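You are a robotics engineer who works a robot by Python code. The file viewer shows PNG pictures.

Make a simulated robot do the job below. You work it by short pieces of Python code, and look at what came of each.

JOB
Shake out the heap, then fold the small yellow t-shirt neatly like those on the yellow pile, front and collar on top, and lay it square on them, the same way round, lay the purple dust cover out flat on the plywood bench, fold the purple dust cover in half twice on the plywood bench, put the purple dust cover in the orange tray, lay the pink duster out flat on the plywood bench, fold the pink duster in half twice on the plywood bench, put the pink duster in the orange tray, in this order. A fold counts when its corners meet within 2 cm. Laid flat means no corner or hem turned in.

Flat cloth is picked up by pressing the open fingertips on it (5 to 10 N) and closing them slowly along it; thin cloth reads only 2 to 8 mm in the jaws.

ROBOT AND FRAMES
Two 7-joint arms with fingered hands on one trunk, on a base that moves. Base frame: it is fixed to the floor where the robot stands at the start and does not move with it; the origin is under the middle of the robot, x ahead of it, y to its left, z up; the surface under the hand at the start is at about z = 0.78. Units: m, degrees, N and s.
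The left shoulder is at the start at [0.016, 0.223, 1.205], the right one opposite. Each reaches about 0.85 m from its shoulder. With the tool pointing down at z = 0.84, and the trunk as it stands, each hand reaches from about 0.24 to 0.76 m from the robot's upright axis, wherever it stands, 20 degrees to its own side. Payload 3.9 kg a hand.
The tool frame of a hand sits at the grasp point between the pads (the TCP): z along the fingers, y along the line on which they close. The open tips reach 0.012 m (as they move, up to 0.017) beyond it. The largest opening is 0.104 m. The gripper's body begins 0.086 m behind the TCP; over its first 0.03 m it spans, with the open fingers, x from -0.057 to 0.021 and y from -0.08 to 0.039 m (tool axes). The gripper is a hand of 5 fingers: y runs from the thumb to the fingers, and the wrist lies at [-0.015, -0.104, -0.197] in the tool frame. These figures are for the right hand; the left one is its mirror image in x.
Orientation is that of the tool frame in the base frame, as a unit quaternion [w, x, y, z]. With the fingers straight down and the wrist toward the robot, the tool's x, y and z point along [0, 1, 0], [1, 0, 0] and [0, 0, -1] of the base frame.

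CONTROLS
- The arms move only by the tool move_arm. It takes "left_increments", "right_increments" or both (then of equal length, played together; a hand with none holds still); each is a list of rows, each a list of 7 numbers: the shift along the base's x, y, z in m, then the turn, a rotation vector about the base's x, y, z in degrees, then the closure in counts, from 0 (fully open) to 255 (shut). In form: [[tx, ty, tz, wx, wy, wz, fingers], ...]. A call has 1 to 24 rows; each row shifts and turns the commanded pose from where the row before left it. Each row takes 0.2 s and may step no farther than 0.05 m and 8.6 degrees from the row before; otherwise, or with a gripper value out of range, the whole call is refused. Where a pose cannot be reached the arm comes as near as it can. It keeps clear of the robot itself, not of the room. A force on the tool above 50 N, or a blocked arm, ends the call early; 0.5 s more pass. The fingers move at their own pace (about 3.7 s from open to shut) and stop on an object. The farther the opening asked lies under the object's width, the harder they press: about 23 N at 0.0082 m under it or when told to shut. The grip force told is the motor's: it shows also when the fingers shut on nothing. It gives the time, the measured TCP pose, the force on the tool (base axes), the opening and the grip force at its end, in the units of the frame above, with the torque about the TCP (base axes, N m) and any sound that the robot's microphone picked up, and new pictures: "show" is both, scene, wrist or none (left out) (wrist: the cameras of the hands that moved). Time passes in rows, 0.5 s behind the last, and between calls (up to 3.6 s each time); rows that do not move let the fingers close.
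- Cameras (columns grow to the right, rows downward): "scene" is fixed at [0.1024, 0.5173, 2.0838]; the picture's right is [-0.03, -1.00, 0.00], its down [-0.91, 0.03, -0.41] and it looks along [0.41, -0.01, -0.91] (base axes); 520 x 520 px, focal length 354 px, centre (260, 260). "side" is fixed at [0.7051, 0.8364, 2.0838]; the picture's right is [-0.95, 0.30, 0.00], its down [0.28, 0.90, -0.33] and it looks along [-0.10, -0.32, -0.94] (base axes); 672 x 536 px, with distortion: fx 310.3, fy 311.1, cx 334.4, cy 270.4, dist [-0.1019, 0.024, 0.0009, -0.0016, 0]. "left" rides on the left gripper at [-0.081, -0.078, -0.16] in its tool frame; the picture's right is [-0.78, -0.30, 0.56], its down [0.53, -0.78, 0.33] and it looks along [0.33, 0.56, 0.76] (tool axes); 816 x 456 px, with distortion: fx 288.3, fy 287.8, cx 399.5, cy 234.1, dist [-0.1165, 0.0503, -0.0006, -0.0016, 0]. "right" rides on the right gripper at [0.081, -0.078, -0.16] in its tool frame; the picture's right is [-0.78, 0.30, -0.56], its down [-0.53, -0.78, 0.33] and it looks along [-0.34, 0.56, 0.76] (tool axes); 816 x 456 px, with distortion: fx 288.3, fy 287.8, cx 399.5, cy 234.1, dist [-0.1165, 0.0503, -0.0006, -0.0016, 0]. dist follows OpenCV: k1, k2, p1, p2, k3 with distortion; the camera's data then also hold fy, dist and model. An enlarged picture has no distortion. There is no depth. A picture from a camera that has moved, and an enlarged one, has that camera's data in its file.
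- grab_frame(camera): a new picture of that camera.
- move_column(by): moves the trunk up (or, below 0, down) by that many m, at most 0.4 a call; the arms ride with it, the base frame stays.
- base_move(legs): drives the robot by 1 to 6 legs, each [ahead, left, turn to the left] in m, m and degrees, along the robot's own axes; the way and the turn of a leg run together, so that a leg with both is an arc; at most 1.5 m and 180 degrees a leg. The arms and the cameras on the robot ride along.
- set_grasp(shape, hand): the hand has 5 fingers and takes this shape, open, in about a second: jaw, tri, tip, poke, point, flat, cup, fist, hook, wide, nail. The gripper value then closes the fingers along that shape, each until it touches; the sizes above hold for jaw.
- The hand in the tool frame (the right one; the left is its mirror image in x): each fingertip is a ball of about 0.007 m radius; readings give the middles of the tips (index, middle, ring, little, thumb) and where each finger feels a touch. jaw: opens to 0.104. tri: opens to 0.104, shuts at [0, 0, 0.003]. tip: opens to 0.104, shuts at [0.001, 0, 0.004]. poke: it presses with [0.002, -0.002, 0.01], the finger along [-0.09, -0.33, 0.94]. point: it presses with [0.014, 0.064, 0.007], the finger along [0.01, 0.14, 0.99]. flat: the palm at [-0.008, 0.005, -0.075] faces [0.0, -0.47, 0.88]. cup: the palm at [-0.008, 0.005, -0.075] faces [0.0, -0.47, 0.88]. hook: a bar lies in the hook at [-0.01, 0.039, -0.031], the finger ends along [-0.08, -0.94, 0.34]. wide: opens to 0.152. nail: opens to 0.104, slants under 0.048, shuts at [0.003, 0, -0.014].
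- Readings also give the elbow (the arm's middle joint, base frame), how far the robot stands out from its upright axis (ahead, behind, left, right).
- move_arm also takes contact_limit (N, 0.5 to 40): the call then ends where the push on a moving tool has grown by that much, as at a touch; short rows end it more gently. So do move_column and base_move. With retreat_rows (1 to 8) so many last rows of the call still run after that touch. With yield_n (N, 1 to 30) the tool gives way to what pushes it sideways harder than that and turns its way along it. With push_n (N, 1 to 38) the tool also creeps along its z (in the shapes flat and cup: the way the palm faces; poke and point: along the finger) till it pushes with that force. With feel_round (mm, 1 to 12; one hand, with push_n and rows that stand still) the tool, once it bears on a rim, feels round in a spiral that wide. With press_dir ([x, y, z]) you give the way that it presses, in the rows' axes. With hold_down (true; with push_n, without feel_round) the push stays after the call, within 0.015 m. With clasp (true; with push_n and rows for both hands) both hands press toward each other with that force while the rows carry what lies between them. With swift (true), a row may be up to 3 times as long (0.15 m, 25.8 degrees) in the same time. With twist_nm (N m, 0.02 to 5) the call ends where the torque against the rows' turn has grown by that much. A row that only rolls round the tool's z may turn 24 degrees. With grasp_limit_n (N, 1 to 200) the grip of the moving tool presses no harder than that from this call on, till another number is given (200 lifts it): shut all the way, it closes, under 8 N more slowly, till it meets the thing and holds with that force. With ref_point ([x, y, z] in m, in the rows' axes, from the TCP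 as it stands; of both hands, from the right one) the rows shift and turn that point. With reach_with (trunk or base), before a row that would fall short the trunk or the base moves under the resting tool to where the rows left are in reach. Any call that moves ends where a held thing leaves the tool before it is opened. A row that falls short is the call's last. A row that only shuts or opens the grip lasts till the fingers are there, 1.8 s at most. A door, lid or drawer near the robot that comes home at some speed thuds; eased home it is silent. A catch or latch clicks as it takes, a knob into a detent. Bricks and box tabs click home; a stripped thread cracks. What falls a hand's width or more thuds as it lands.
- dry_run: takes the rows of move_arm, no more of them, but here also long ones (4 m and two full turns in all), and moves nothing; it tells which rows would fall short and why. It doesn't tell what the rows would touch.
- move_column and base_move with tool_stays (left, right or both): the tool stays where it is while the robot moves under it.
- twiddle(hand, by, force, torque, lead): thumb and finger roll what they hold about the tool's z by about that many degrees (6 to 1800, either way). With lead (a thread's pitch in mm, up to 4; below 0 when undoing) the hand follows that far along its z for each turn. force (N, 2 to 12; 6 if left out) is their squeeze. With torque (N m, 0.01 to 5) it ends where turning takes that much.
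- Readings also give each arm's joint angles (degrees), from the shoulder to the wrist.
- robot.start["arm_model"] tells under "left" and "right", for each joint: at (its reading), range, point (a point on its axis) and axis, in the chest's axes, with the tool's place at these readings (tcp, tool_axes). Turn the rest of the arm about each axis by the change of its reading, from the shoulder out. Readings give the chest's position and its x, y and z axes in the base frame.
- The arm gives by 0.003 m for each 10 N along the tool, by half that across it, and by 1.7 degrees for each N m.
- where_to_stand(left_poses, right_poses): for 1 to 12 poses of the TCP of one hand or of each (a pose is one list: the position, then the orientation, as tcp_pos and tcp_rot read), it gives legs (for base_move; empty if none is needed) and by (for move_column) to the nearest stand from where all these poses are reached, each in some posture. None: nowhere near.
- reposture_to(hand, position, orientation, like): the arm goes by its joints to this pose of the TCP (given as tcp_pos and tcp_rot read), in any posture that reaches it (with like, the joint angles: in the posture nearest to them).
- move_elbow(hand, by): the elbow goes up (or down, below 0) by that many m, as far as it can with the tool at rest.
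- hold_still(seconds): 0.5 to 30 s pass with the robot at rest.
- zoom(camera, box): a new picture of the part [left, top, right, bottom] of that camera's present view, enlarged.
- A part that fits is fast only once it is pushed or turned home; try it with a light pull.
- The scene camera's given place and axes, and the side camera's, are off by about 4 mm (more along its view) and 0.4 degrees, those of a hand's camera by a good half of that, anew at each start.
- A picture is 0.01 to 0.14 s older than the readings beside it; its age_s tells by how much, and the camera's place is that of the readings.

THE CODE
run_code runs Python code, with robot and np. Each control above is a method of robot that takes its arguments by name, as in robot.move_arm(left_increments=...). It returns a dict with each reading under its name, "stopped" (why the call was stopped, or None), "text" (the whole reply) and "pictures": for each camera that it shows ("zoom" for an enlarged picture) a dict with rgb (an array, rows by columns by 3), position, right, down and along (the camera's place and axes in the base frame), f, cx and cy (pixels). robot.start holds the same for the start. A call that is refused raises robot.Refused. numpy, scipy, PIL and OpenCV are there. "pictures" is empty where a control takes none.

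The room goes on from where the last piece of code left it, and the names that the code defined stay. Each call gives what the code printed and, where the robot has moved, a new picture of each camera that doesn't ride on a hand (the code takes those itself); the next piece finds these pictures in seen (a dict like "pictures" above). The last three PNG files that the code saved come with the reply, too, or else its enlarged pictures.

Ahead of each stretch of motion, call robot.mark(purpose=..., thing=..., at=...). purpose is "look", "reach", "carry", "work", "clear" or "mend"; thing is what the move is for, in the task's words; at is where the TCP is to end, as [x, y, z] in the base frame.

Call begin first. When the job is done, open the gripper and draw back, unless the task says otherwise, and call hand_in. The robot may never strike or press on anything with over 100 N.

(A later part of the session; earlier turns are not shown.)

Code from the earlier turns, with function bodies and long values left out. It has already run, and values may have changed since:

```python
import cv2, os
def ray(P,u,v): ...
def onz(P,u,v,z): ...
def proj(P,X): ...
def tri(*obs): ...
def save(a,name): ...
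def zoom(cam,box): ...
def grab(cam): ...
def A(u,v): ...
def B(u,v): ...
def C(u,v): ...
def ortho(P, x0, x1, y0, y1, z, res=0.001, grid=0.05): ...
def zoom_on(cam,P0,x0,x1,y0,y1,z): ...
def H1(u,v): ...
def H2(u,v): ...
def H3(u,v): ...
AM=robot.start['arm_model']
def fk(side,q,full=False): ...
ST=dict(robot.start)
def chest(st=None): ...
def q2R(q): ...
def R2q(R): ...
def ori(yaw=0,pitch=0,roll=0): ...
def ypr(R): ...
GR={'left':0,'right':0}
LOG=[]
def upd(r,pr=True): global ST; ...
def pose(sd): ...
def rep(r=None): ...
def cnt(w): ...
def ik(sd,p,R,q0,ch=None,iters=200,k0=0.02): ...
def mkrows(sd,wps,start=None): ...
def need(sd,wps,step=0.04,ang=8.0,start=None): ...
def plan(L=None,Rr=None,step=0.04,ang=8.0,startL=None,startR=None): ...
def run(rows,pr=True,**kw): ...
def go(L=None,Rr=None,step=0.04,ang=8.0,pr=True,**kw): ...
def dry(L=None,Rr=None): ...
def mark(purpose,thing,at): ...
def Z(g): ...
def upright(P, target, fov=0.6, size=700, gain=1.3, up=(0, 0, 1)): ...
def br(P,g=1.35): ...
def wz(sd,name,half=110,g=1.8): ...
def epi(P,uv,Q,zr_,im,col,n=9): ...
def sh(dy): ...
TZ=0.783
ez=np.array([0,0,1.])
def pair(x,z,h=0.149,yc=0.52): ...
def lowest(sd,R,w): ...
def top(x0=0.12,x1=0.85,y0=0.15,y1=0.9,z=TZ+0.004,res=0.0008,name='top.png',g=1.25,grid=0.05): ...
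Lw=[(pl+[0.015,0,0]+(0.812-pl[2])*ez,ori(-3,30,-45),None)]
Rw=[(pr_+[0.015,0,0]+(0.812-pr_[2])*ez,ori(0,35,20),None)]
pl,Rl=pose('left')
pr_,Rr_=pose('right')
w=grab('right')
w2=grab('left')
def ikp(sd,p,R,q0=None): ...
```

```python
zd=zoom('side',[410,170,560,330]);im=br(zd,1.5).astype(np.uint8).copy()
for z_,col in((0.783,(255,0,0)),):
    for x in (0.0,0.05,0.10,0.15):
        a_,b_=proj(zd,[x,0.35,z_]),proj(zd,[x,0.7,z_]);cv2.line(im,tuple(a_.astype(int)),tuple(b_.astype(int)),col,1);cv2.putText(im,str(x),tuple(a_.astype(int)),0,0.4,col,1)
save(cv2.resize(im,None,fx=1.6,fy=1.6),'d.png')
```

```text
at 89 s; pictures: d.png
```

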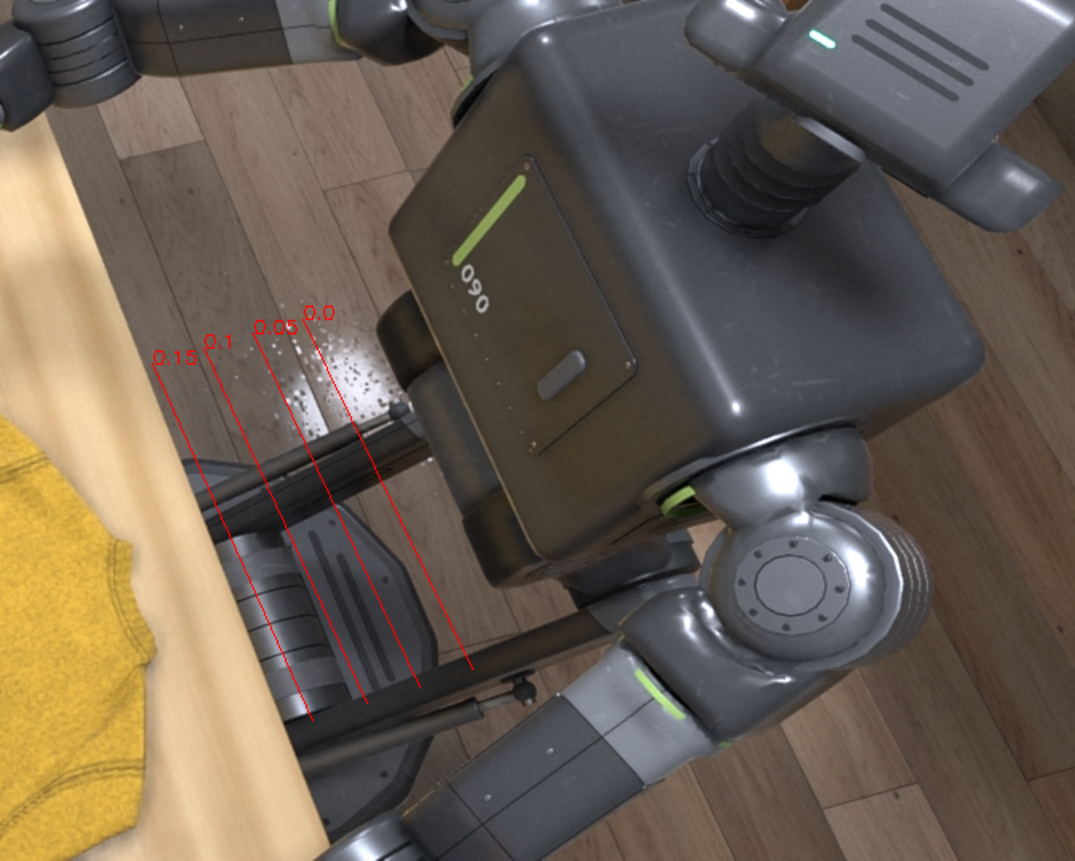

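```python
mark('reach','small yellow t-shirt',[0.7035,0.687,0.80])
r=upd(robot.base_move(legs=[[0.06,0,0]]),False)
OLg=ori(-2,0,0);ORg=ori(85,0,0)
Lw=[([0.72,0.73,0.88],ori(-2,15,-25),cnt(0.044)),([0.7035,0.687,0.83],OLg,None)]
Rw=[([0.50,0.52,0.90],ori(45,15,10),cnt(0.032)),([0.362,0.735,0.83],ORg,None)]
dry(Lw,Rw)
r=go(Lw,Rw,step=0.045)
a_=wz('left','l.png',g=1.5);b_=wz('right','r.png',g=1.3)
P=top()
```

```text
every row is in reach
  | left joints allow a turn about the tool's z of: [70.0, -10.0]
  | right joints allow a turn about the tool's z of: [70.0, -50.0]
  L [0.7041 0.6875 0.83  ] ypr [-2. -0.  0.] F [-0.2, 0.4, 0.3] w 0.0437 g 0.0 q [44, 12, -27, 66, 14, -67, 20] el [0.316, 0.804, 0.982]
  R [0.3629 0.7355 0.8287] ypr [85. -0.  0.] F [-0.3, -0.3, -0.1] w 0.0326 g 0.0 q [60, -2, -90, 89, 56, -54, 5] el [0.344, 0.327, 1.035]
  t 94.1 base [0.0574, 0.5308, -2.2] chest [0.0345, 0.5334, 1.2051]
at 94 s; pictures: scene, side, l.png, r.png, top.png
```

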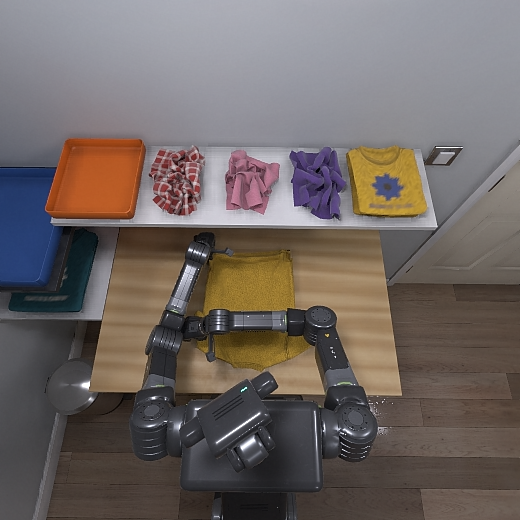

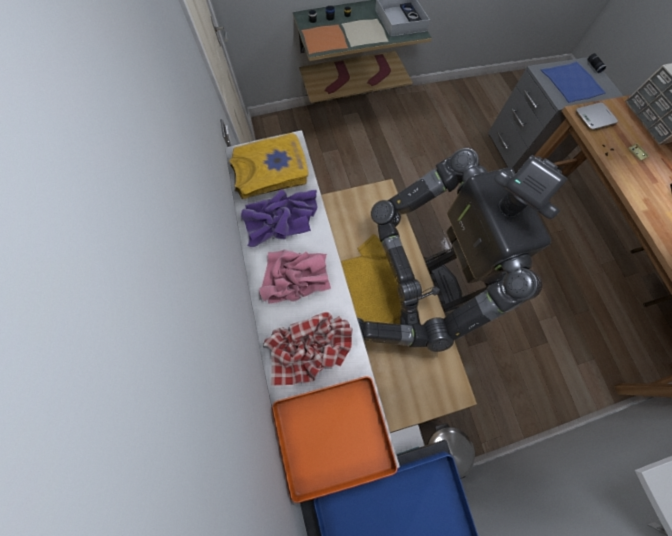

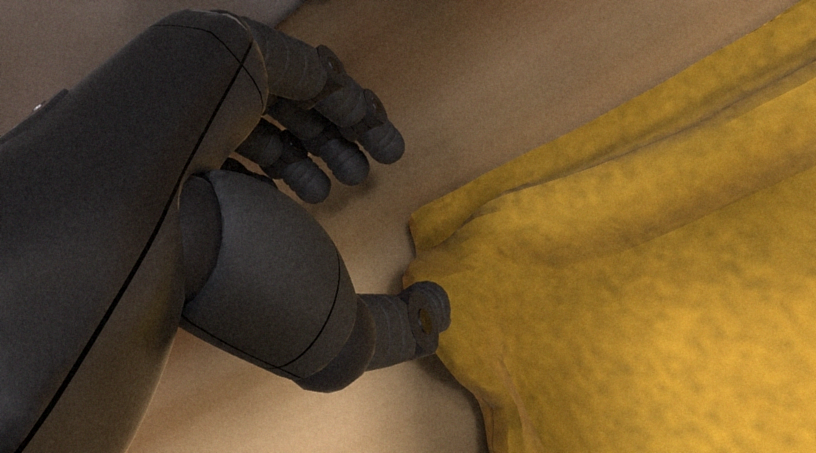

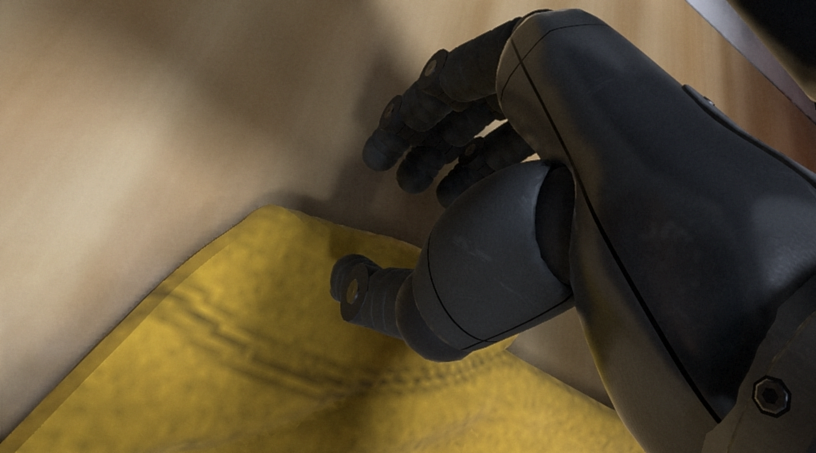

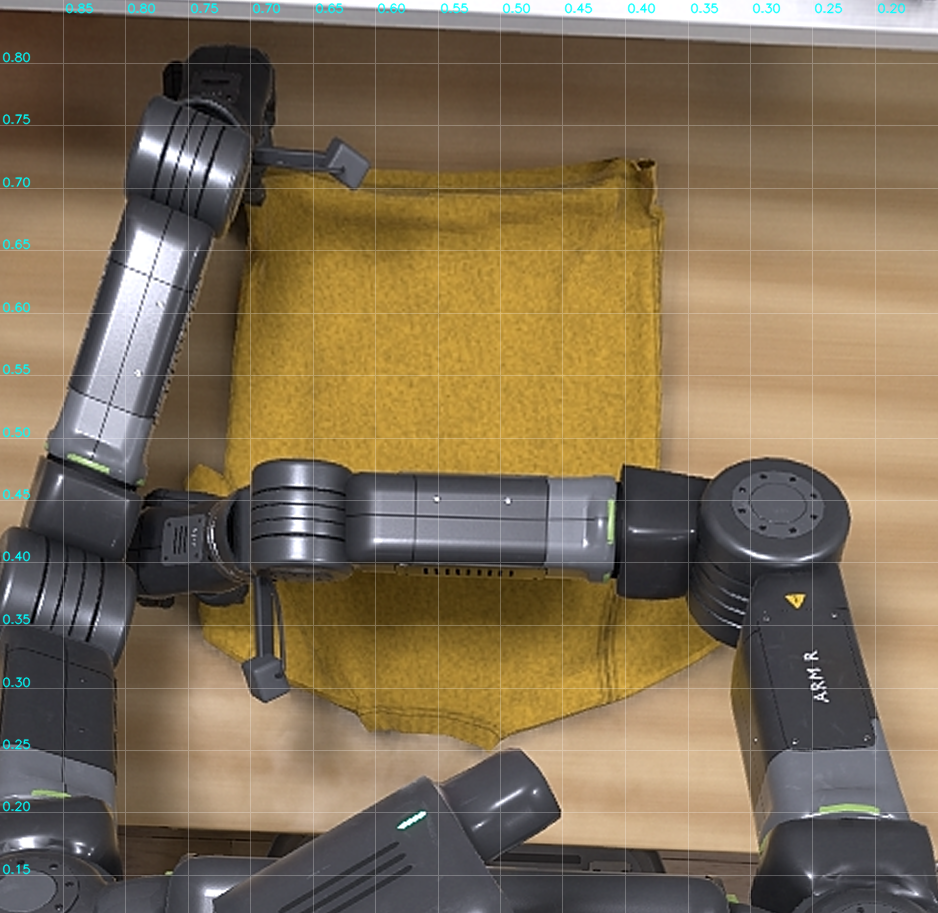

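```python
print('hem corner L',onz(a_,411,213,TZ+0.002),'ridge tip',onz(a_,402,280,TZ+0.015),'side',onz(a_,488,440,TZ+0.004))
print('sleeve corner',onz(b_,262,207,TZ+0.006),onz(b_,420,247,TZ+0.006),'shoulder seam',onz(b_,155,292,TZ+0.003))
def tips(sd):
    p,R=pose(sd);return p+np.array(ST[sd+'_fingertips'])@R.T
print(tips('left'),tips('right'))
```

```text
hem corner L [0.7234 0.7039 0.785 ] ridge tip [0.6951 0.7122 0.798 ] side [0.6351 0.7076 0.787 ]
sleeve corner [0.3357 0.7348 0.789 ] [0.409  0.7478 0.789 ] shoulder seam [0.313  0.6948 0.786 ]
[[0.7333 0.6808 0.8262]
 [0.7331 0.6973 0.8262]
 [0.7337 0.7136 0.8303]
 [0.7373 0.7284 0.8426]
 [0.6743 0.6882 0.8264]] [[0.359  0.7591 0.8248]
 [0.3751 0.7575 0.8248]
 [0.3927 0.7568 0.8282]
 [0.4074 0.7577 0.8399]
 [0.3611 0.7118 0.825 ]]
at 94 s; pictures: none, as the robot has not moved
```

```python
def pinch(sp,force=5,n=None,z=None,pr=True,pre=2):
    """sp: {hand: (xy, shift_xy)}: go down, press, close while shifting"""
    z=TZ+0.015 if z is None else z
    w={sd:[([v[0][0],v[0][1],z[sd] if isinstance(z,dict) else z],None,None)] for sd,v in sp.items()}
    go(w.get('left'),w.get('right'),step=0.02,pr=False)
    n=n or int(np.ceil(max(ST[sd+'_width'] for sd in sp)/0.005))
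    rows={}
    for sd,v in sp.items():
        g0=GR[sd];s=np.array(v[1])/n
        rows[sd+'_increments']=[Z(g0)]*pre+[[float(s[0]),float(s[1]),0,0,0,0,int(g)] for g in np.linspace(g0,255,n+1)[1:]]+[Z(255)]
    return run(rows,pr,push_n=force)
mark('work','small yellow t-shirt',[0.69,0.687,0.795])
r=pinch({'left':((0.7035,0.688),(-0.012,0)),'right':((0.361,0.734),(-0.001,-0.010))})
a_=wz('left','l.png',g=1.6);b_=wz('right','r.png',g=1.4)
```

```text
| right_touch: [[0.0106, 0.0125, 0.0124], -, -, -, -]
  | left joints allow a turn about the tool's z of: [60.0, -30.0]
  | right joints allow a turn about the tool's z of: [70.0, -50.0]
  L [0.6935 0.6861 0.7934] ypr [-2.  0.  0.] F [1.5, 1.4, 7.5] w 0.0079 g 22.9 q [41, 12, -27, 66, 13, -62, 21] el [0.302, 0.804, 0.967]
  R [0.3603 0.7254 0.7916] ypr [85.  0.  0.] F [1.6, 1.0, 6.2] w 0.0079 g 22.8 q [56, 0, -92, 87, 54, -50, 2] el [0.333, 0.318, 1.017]
  t 98.4 base [0.0574, 0.5308, -2.2] chest [0.0334, 0.533, 1.2051]
at 99 s; pictures: scene, side, l.png, r.png
```

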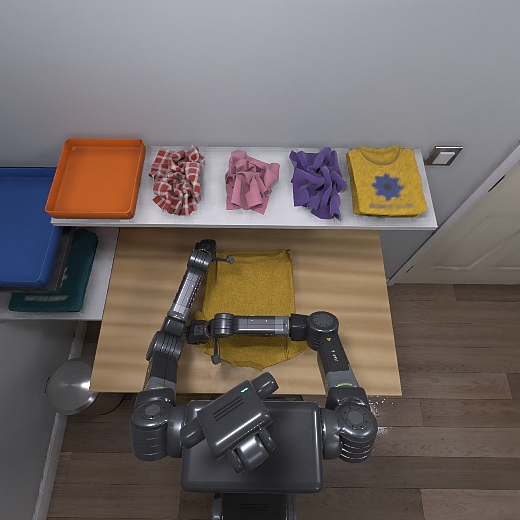

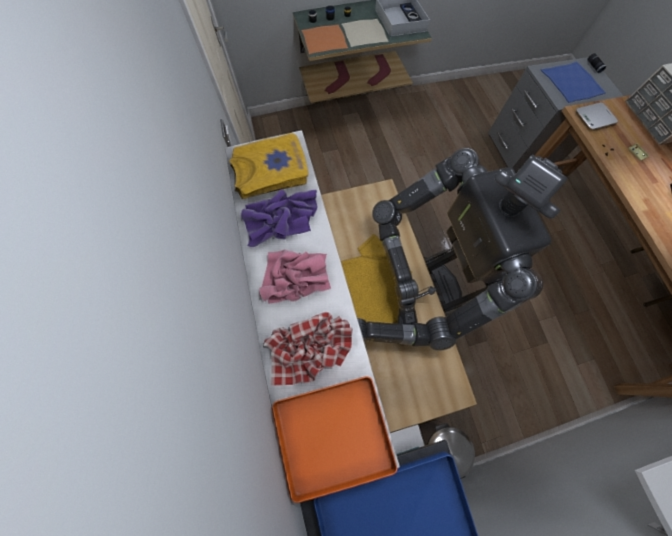

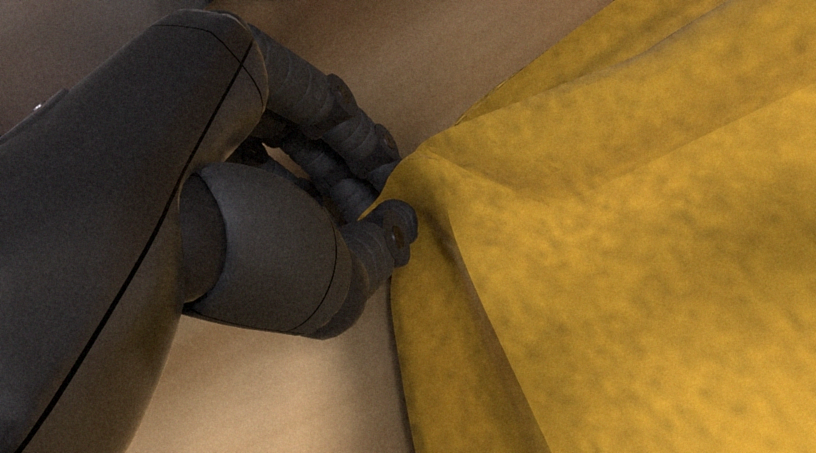

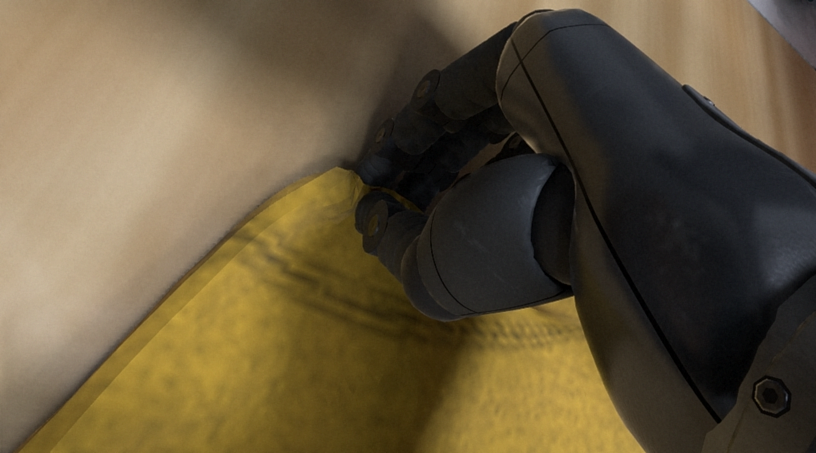

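```python
pl,_=pose('left');pr_,_=pose('right')
mark('work','small yellow t-shirt',[0.69,0.58,0.81])
Lw=[([0.693,0.679,0.820],ori(-2,0,0),None),([0.692,0.655,0.842],ori(-2,3,5),None),([0.691,0.635,0.846],ori(-2,5,10),None)]
Rw=[([0.360,0.715,0.828],ori(85,-2),None),([0.359,0.682,0.857],ori(85,4),None),([0.357,0.648,0.866],ori(85,10),None)]
r=go(Lw,Rw,step=0.018)
w=grab('right');w2=grab('left');save(np.vstack([br(w,1.3),br(w2,1.3)]),'r.png')
P=top()
```

```text
| left joints allow a turn about the tool's z of: [90.0, -10.0]
  | right joints allow a turn about the tool's z of: [100.0, -80.0]
  L [0.6892 0.6354 0.8421] ypr [-2.  4. 10.] F [-0.5, 0.4, 0.3] w 0.0017 g 23.0 q [43, 7, -34, 72, -1, -73, 28] el [0.312, 0.772, 0.973]
  R [0.3567 0.6463 0.8628] ypr [85. 10. -0.] F [-0.1, 0.0, -0.2] w 0.0019 g 22.8 q [57, 19, -86, 111, 56, -47, 2] el [0.324, 0.208, 1.031]
  t 100.8 base [0.0574, 0.5308, -2.2] chest [0.0344, 0.5328, 1.2051]
at 101 s; pictures: scene, side, r.png, top.png
```

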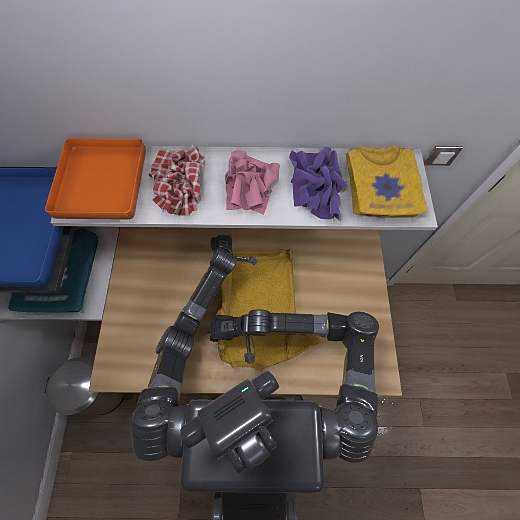

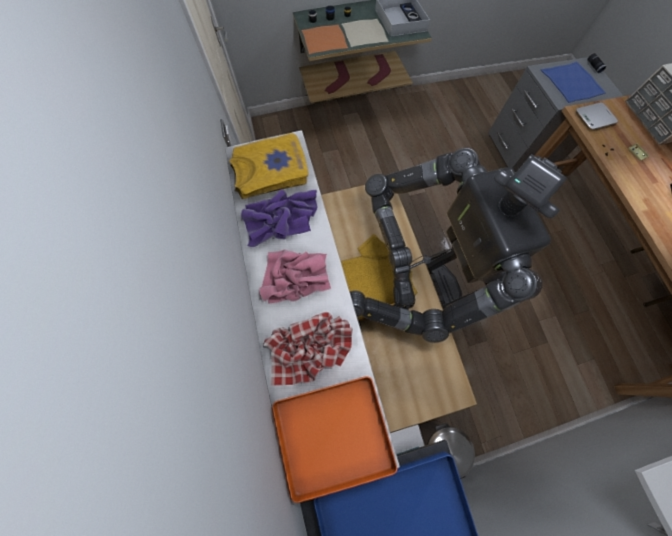

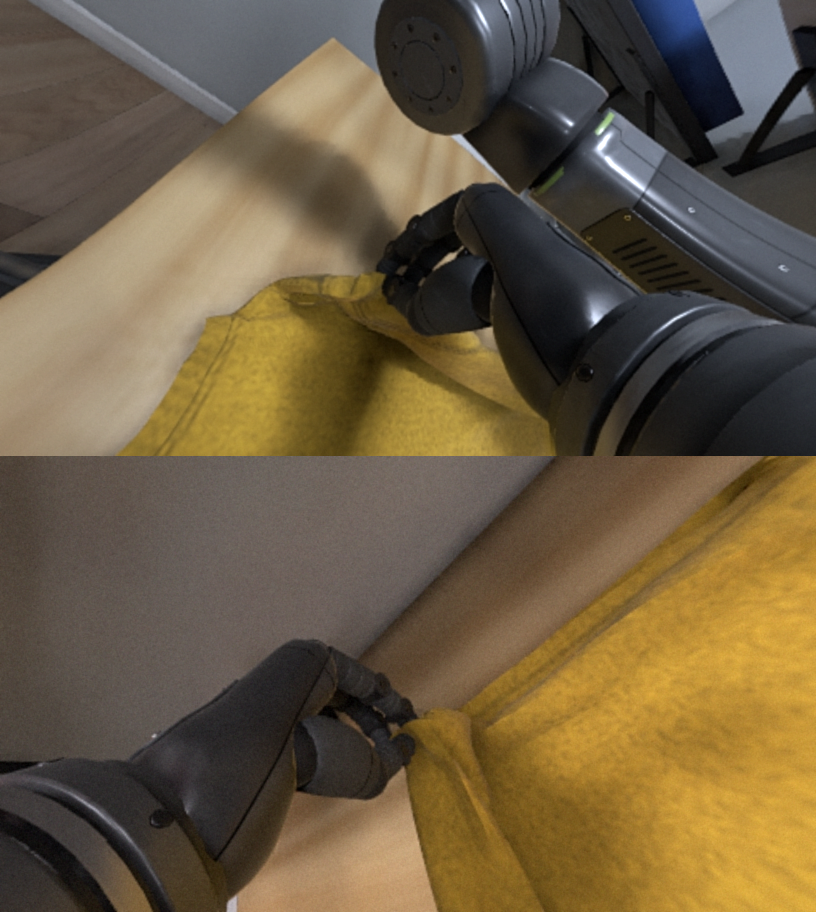

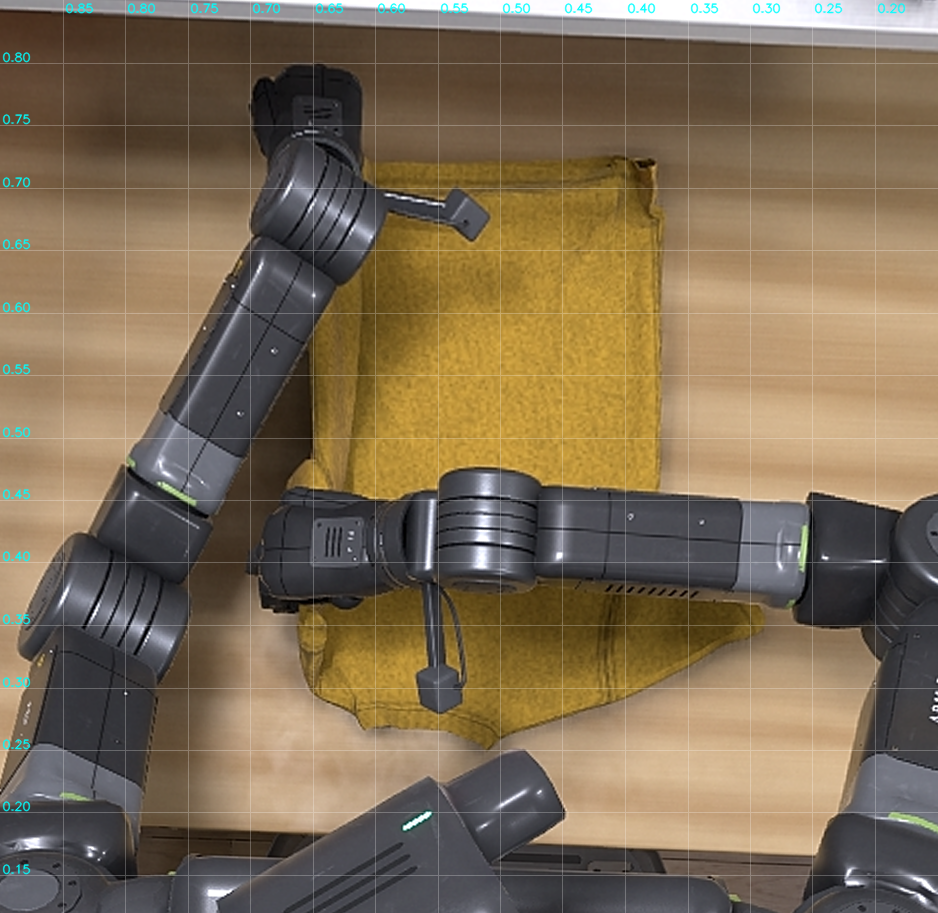

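```python
Lw=[([0.690,0.605,0.835],ori(-2,7,17),None),([0.690,0.582,0.812],ori(-2,8,24),None)]
Rw=[([0.355,0.606,0.850],ori(82,18),None),([0.353,0.574,0.814],ori(80,26),None)]
dry(Lw,Rw)
r=go(Lw,Rw,step=0.018)
w=grab('right');w2=grab('left');save(np.vstack([br(w,1.3),br(w2,1.3)]),'r.png')
P=top()
zd=zoom('side',[335,255,435,345]);save(br(zd,1.4),'d.png')
```

```text
every row is in reach
  | left joints allow a turn about the tool's z of: [80.0, -40.0]
  | right joints allow a turn about the tool's z of: [80.0, 0.0]
  L [0.6903 0.5819 0.8115] ypr [-2.  8. 24.] F [-0.6, 0.2, 0.4] w 0.0017 g 22.9 q [47, -3, -46, 56, -18, -72, 40] el [0.323, 0.712, 0.987]
  R [0.3529 0.5739 0.8134] ypr [80. 26. -0.] F [0.5, -0.2, -0.1] w 0.0019 g 23.3 q [48, 38, -91, 112, 58, -16, -12] el [0.252, 0.112, 1.02]
  t 103.8 base [0.0574, 0.5308, -2.2] chest [0.0339, 0.5311, 1.205]
at 104 s; pictures: scene, side, r.png, top.png, d.png
```

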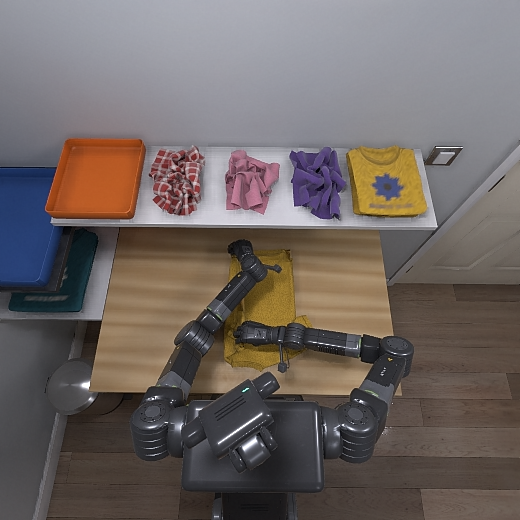

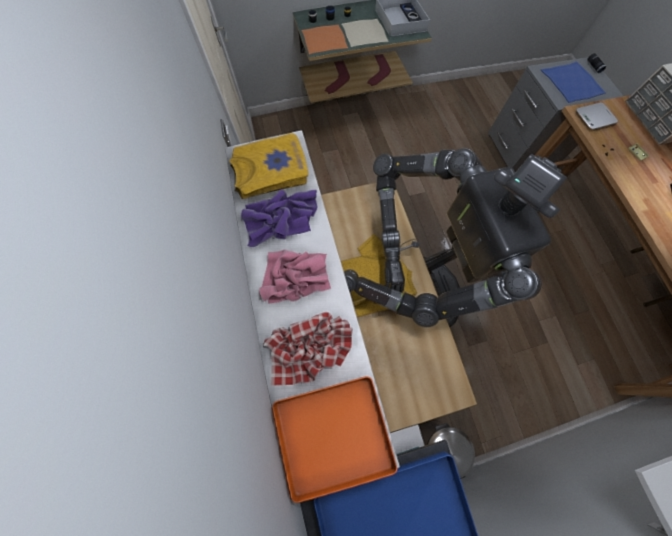

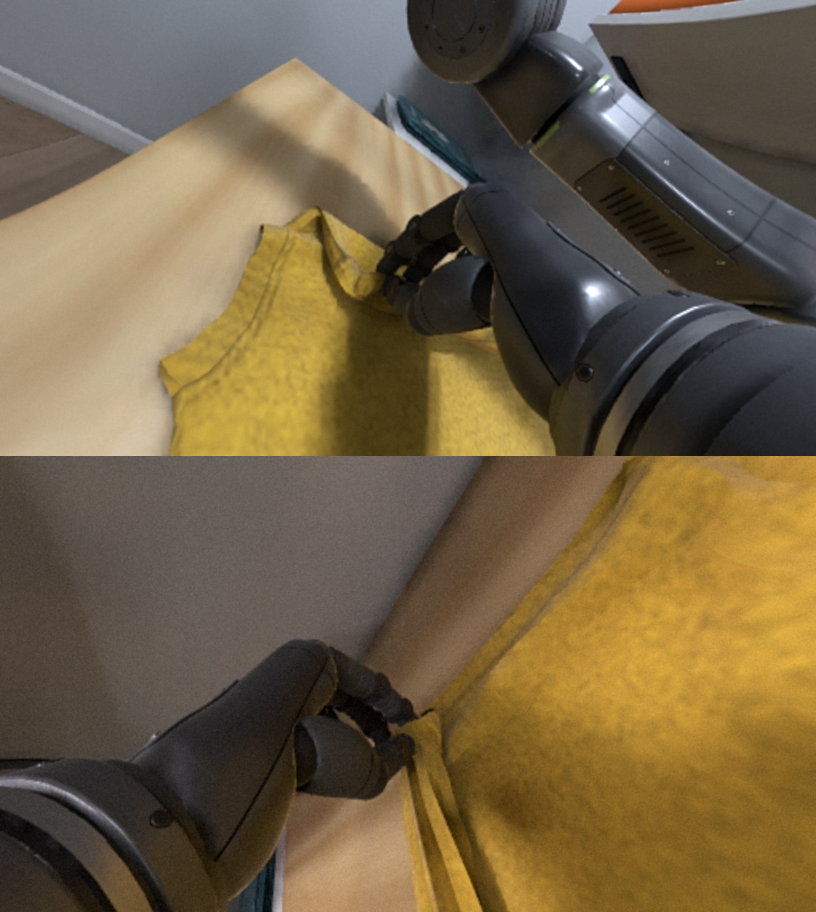

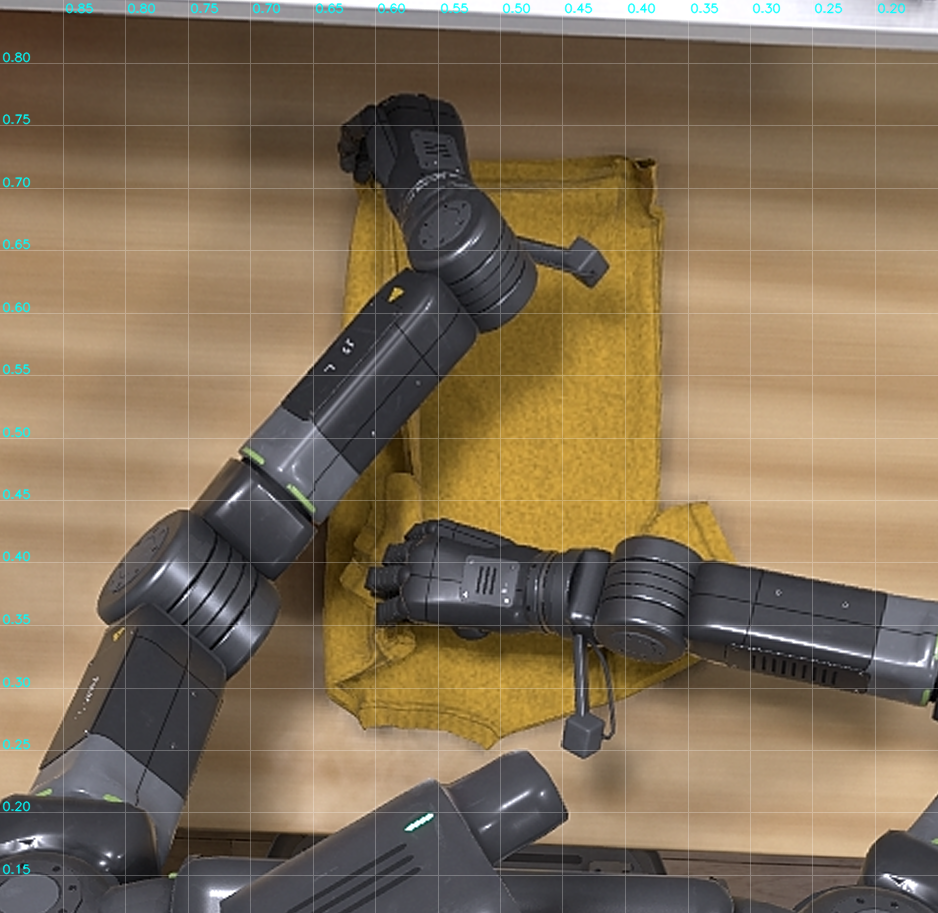

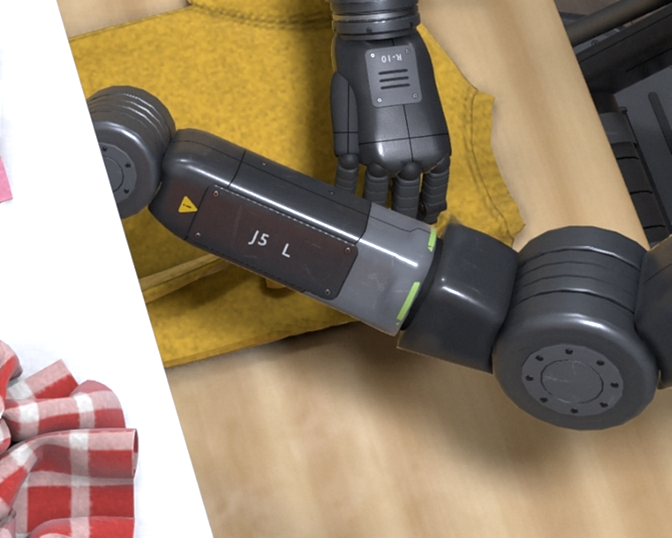

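```python
r=go([([0.692,0.598,0.802],ori(-2,5,20),None)],[([0.353,0.584,0.805],ori(80,22),None)],step=0.008,pr=False)
mark('clear','small yellow t-shirt',[0.37,0.54,0.87])
r=go([(None,None,cnt(0.022),2),([0.692,0.592,0.83],None,None,2),([0.66,0.60,0.89],ori(-10,10,0),None,2)],
     [(None,None,cnt(0.022),2),([0.353,0.575,0.835],None,None,2),([0.40,0.48,0.90],ori(65,20),None,2)])
w=grab('right');w2=grab('left');save(np.vstack([br(w,1.3),br(w2,1.3)]),'r.png')
P=top()
```

```text
| left joints allow a turn about the tool's z of: [110.0, -120.0]
  | right joints allow a turn about the tool's z of: [100.0, -270.0]
  L [0.6601 0.6012 0.8879] ypr [-10.  10.  -0.] F [-0.5, 0.0, -0.2] w 0.0139 g 0.4 q [40, 14, -35, 88, 12, -71, 28] el [0.298, 0.812, 0.966]
  R [0.4    0.4797 0.9001] ypr [65. 20. -0.] F [0.4, -0.2, 0.3] w 0.0228 g 0.0 q [50, 54, -76, 127, 54, -31, 6] el [0.215, 0.049, 1.07]
  t 107.6 base [0.0574, 0.5308, -2.2] chest [0.0336, 0.5314, 1.2049]
at 108 s; pictures: scene, side, r.png, top.png
```

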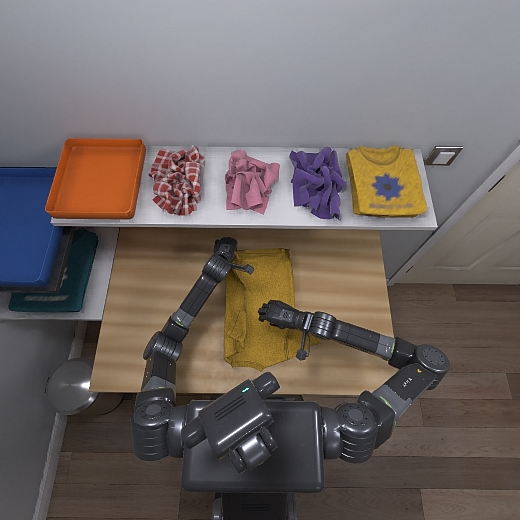

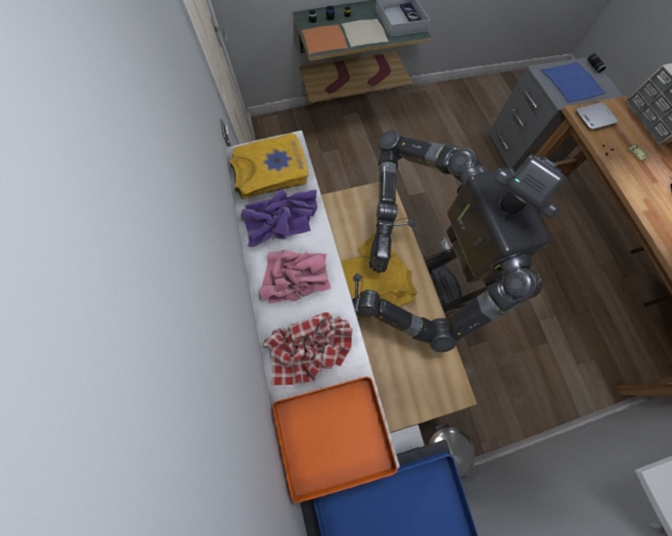

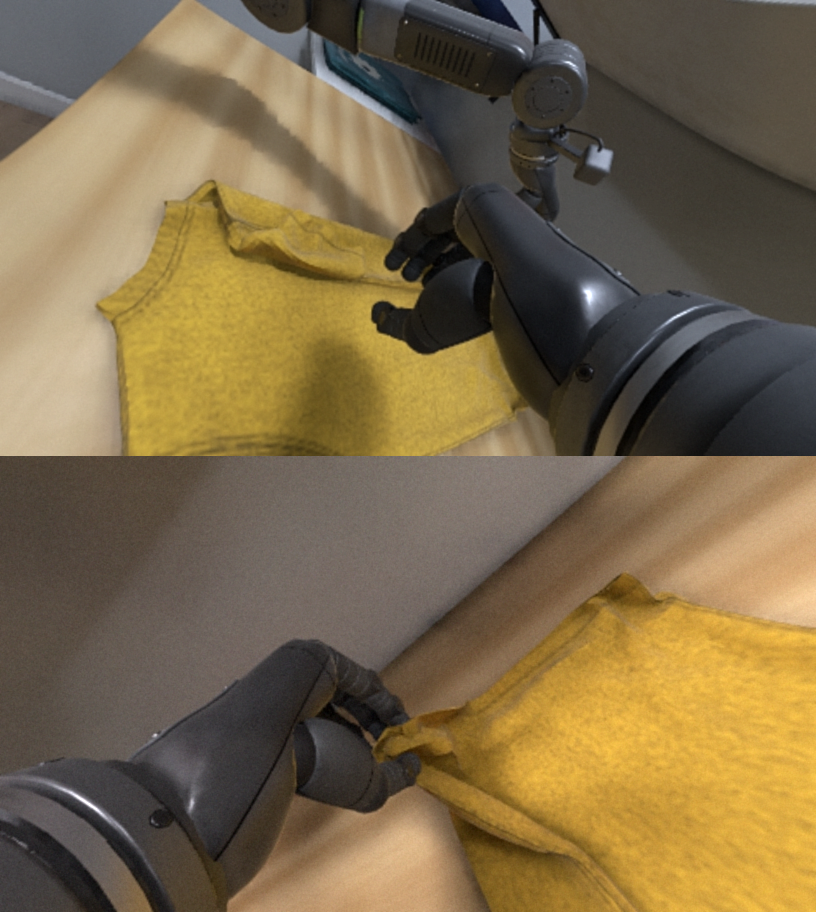

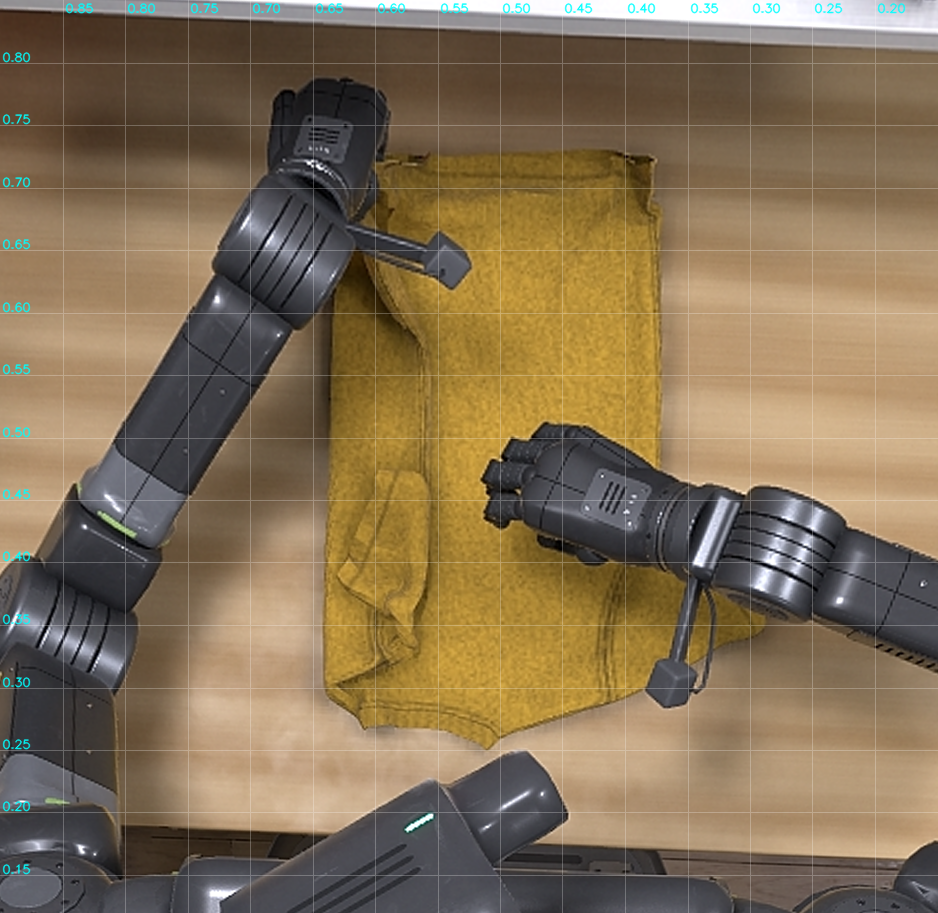

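```python
a_=wz('left','l.png',half=70,g=1.7);print(ST['left_fingertips']);print(LOG[-1])
```

```text
[[-0.0061, 0.014, 0.0035], [0.0115, 0.014, 0.0036], [0.0284, 0.0094, 0.0001], [0.0422, 0.011, -0.0123], [0.0002, -0.0133, 0.0022]]
clock: 107.6
left_tcp_pos: [0.6601, 0.6012, 0.8879]
left_tcp_rot: [0.065, 0.764, 0.64, 0.054]
left_wrist_force: [-0.5, 0.0, -0.2]
left_ft_torque: [0.0, -0.06, 0.02]
left_width: 0.0139
left_gripper_force: 0.4
left_shape: jaw
left_fingertips: [[-0.0061, 0.014, 0.0035], [0.0115, 0.014, 0.0036], [0.0284, 0.0094, 0.0001], [0.0422, 0.011, -0.0123], [0.0002, -0.0133, 0.0022]]
left_joint angles: [40.3, 13.7, -35.4, 88.0, 12.0, -70.9, 28.3]
left_elbow: [0.298, 0.812, 0.966]
right_tcp_pos: [0.4, 0.4797, 0.9001]
right_tcp_rot: [0.038, 0.212, 0.961, 0.171]
right_wrist_force: [0.4, -0.2, 0.3]
right_ft_torque: [0.02, 0.04, 0.05]
right_width: 0.0228
right_gripper_force: 0.0
right_shape: jaw
right_fingertips: [[0.0062, 0.0174, 0.0039], [-0.0109, 0.0186, 0.0042], [-0.0265, 0.0187, -0.0002], [-0.0428, 0.0199, -0.0128], [-0.0004, -0.0194, 0.0038]]
right_joint angles: [49.8, 53.7, -75.7, 126.7, 54.0, -31.2, 6.1]
right_elbow: [0.215, 0.049, 1.07]
left joints allow a turn about the tool's z of: [110.0, -120.0]
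right joints allow a turn about the tool's z of: [100.0, -270.0]
trunk travel left (down, up): [-0.32, 0.072]
robot x, y, heading: [0.0574, 0.5308, -2.2]
stands out: [0.65, 0.36, 0.36, 0.54]
chest position: [0.0336, 0.5314, 1.2049]
chest axes: [[0.999, -0.0382, -0.0213], [0.0382, 0.9993, 0.0005], [0.0212, -0.0013, 0.9998]]
at 108 s; pictures: l.png
```

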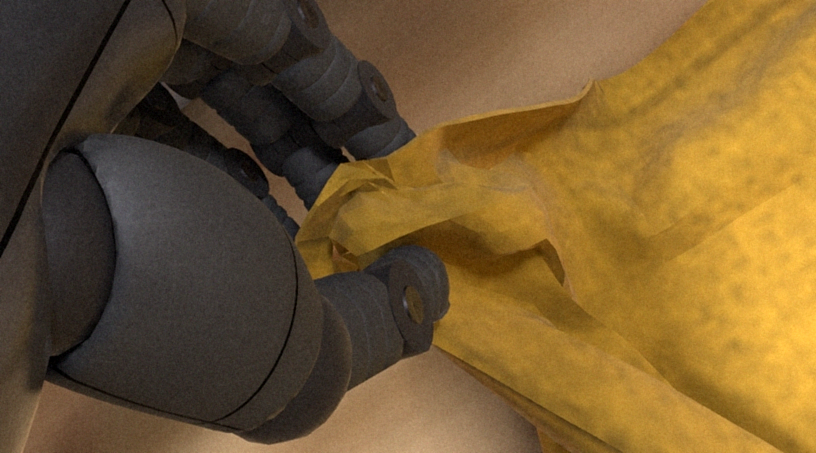

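```python
mark('mend','small yellow t-shirt',[0.70,0.59,0.803])
r=go([([0.69,0.59,0.845],ori(-2,3,10),None,3),([0.70,0.588,0.803],ori(-2,0,15),None,3),(None,None,cnt(0.05),2)])
print(ST['left_fingertips'])
a_=wz('left','l.png',half=100,g=1.7)
```

```text
| left joints allow a turn about the tool's z of: [60.0, -40.0]
  L [0.6998 0.5874 0.8034] ypr [-2.  0. 15.] F [-0.1, 0.3, 0.8] w 0.0478 g 0.1 q [51, -2, -43, 51, -3, -69, 34] el [0.339, 0.722, 1.004]
  R [0.3999 0.4792 0.8998] ypr [65. 20. -0.] F [0.1, -0.2, 0.0] w 0.0228 g 0.0 q [50, 54, -76, 127, 54, -31, 6] el [0.214, 0.049, 1.069]
  t 110.5 base [0.0574, 0.5308, -2.2] chest [0.0341, 0.5307, 1.2049]
[[-0.0056, 0.0321, 0.0038], [0.011, 0.032, 0.0041], [0.0279, 0.0318, 0.0005], [0.0431, 0.0342, -0.0123], [-0.0004, -0.0334, 0.003]]
at 111 s; pictures: scene, side, l.png
```

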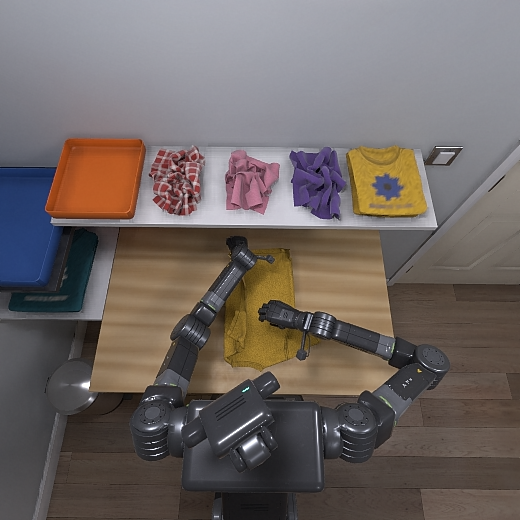

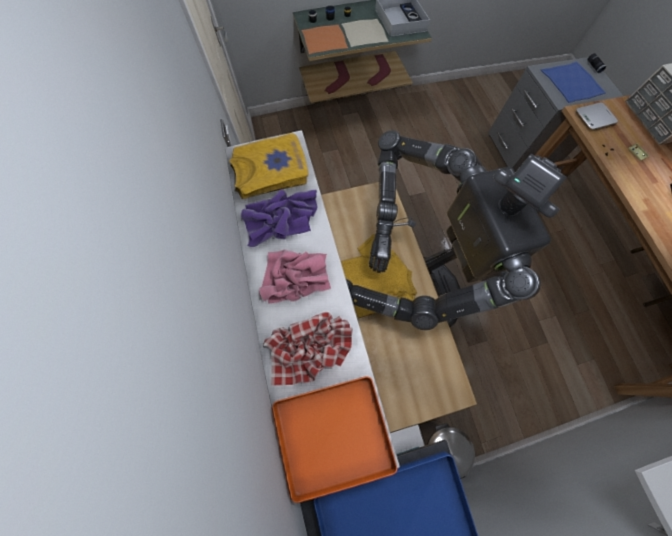

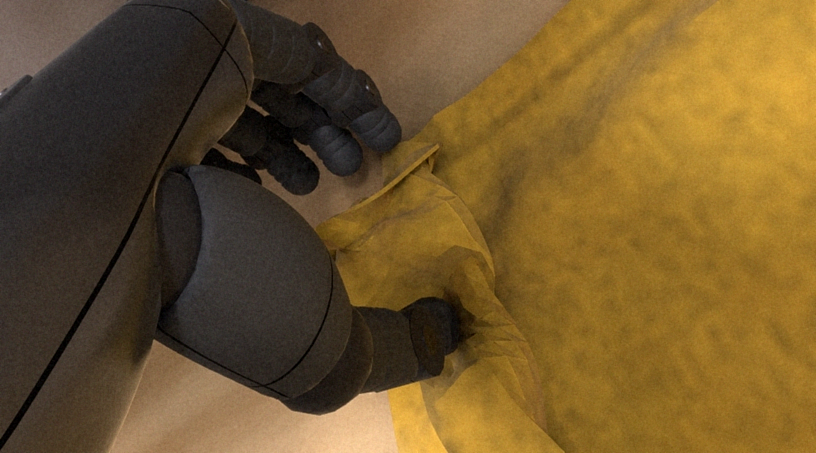

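```python
mark('reach','small yellow t-shirt',[0.705,0.395,0.84])
Lw=[([0.70,0.587,0.85],ori(-2,0,10),None),([0.55,0.60,0.90],ori(-35,10,0),cnt(0.03)),([0.42,0.46,0.89],ori(-60,5,0),None),([0.3655,0.310,0.835],ori(-66,0,0),None)]
Rw=[([0.43,0.42,0.90],ori(55,18),None),([0.56,0.35,0.90],ori(30,10),cnt(0.044)),([0.66,0.37,0.88],ori(10,5),None),([0.705,0.395,0.84],ori(3,0),None)]
dry(Lw,Rw)
r=go(Lw,Rw,step=0.045)
a_=wz('left','l.png',g=1.4);b_=wz('right','r.png',g=1.5)
P=top()
```

```text
every row is in reach
  | left joints allow a turn about the tool's z of: [70.0, -30.0]
  | right joints allow a turn about the tool's z of: [60.0, -60.0]
  L [0.3657 0.3098 0.835 ] ypr [-66.  -0.  -0.] F [-0.1, -0.1, 0.1] w 0.0293 g 0.1 q [38, -5, -70, 94, 26, -73, 15] el [0.281, 0.698, 0.951]
  R [0.7054 0.3962 0.8394] ypr [ 3. -0.  0.] F [0.7, -0.1, -0.1] w 0.0425 g 0.0 q [63, 17, -66, 60, 38, -57, 39] el [0.344, 0.217, 1.06]
  t 114.2 base [0.0574, 0.5308, -2.2] chest [0.0347, 0.5306, 1.2053]
at 114 s; pictures: scene, side, l.png, r.png, top.png
```

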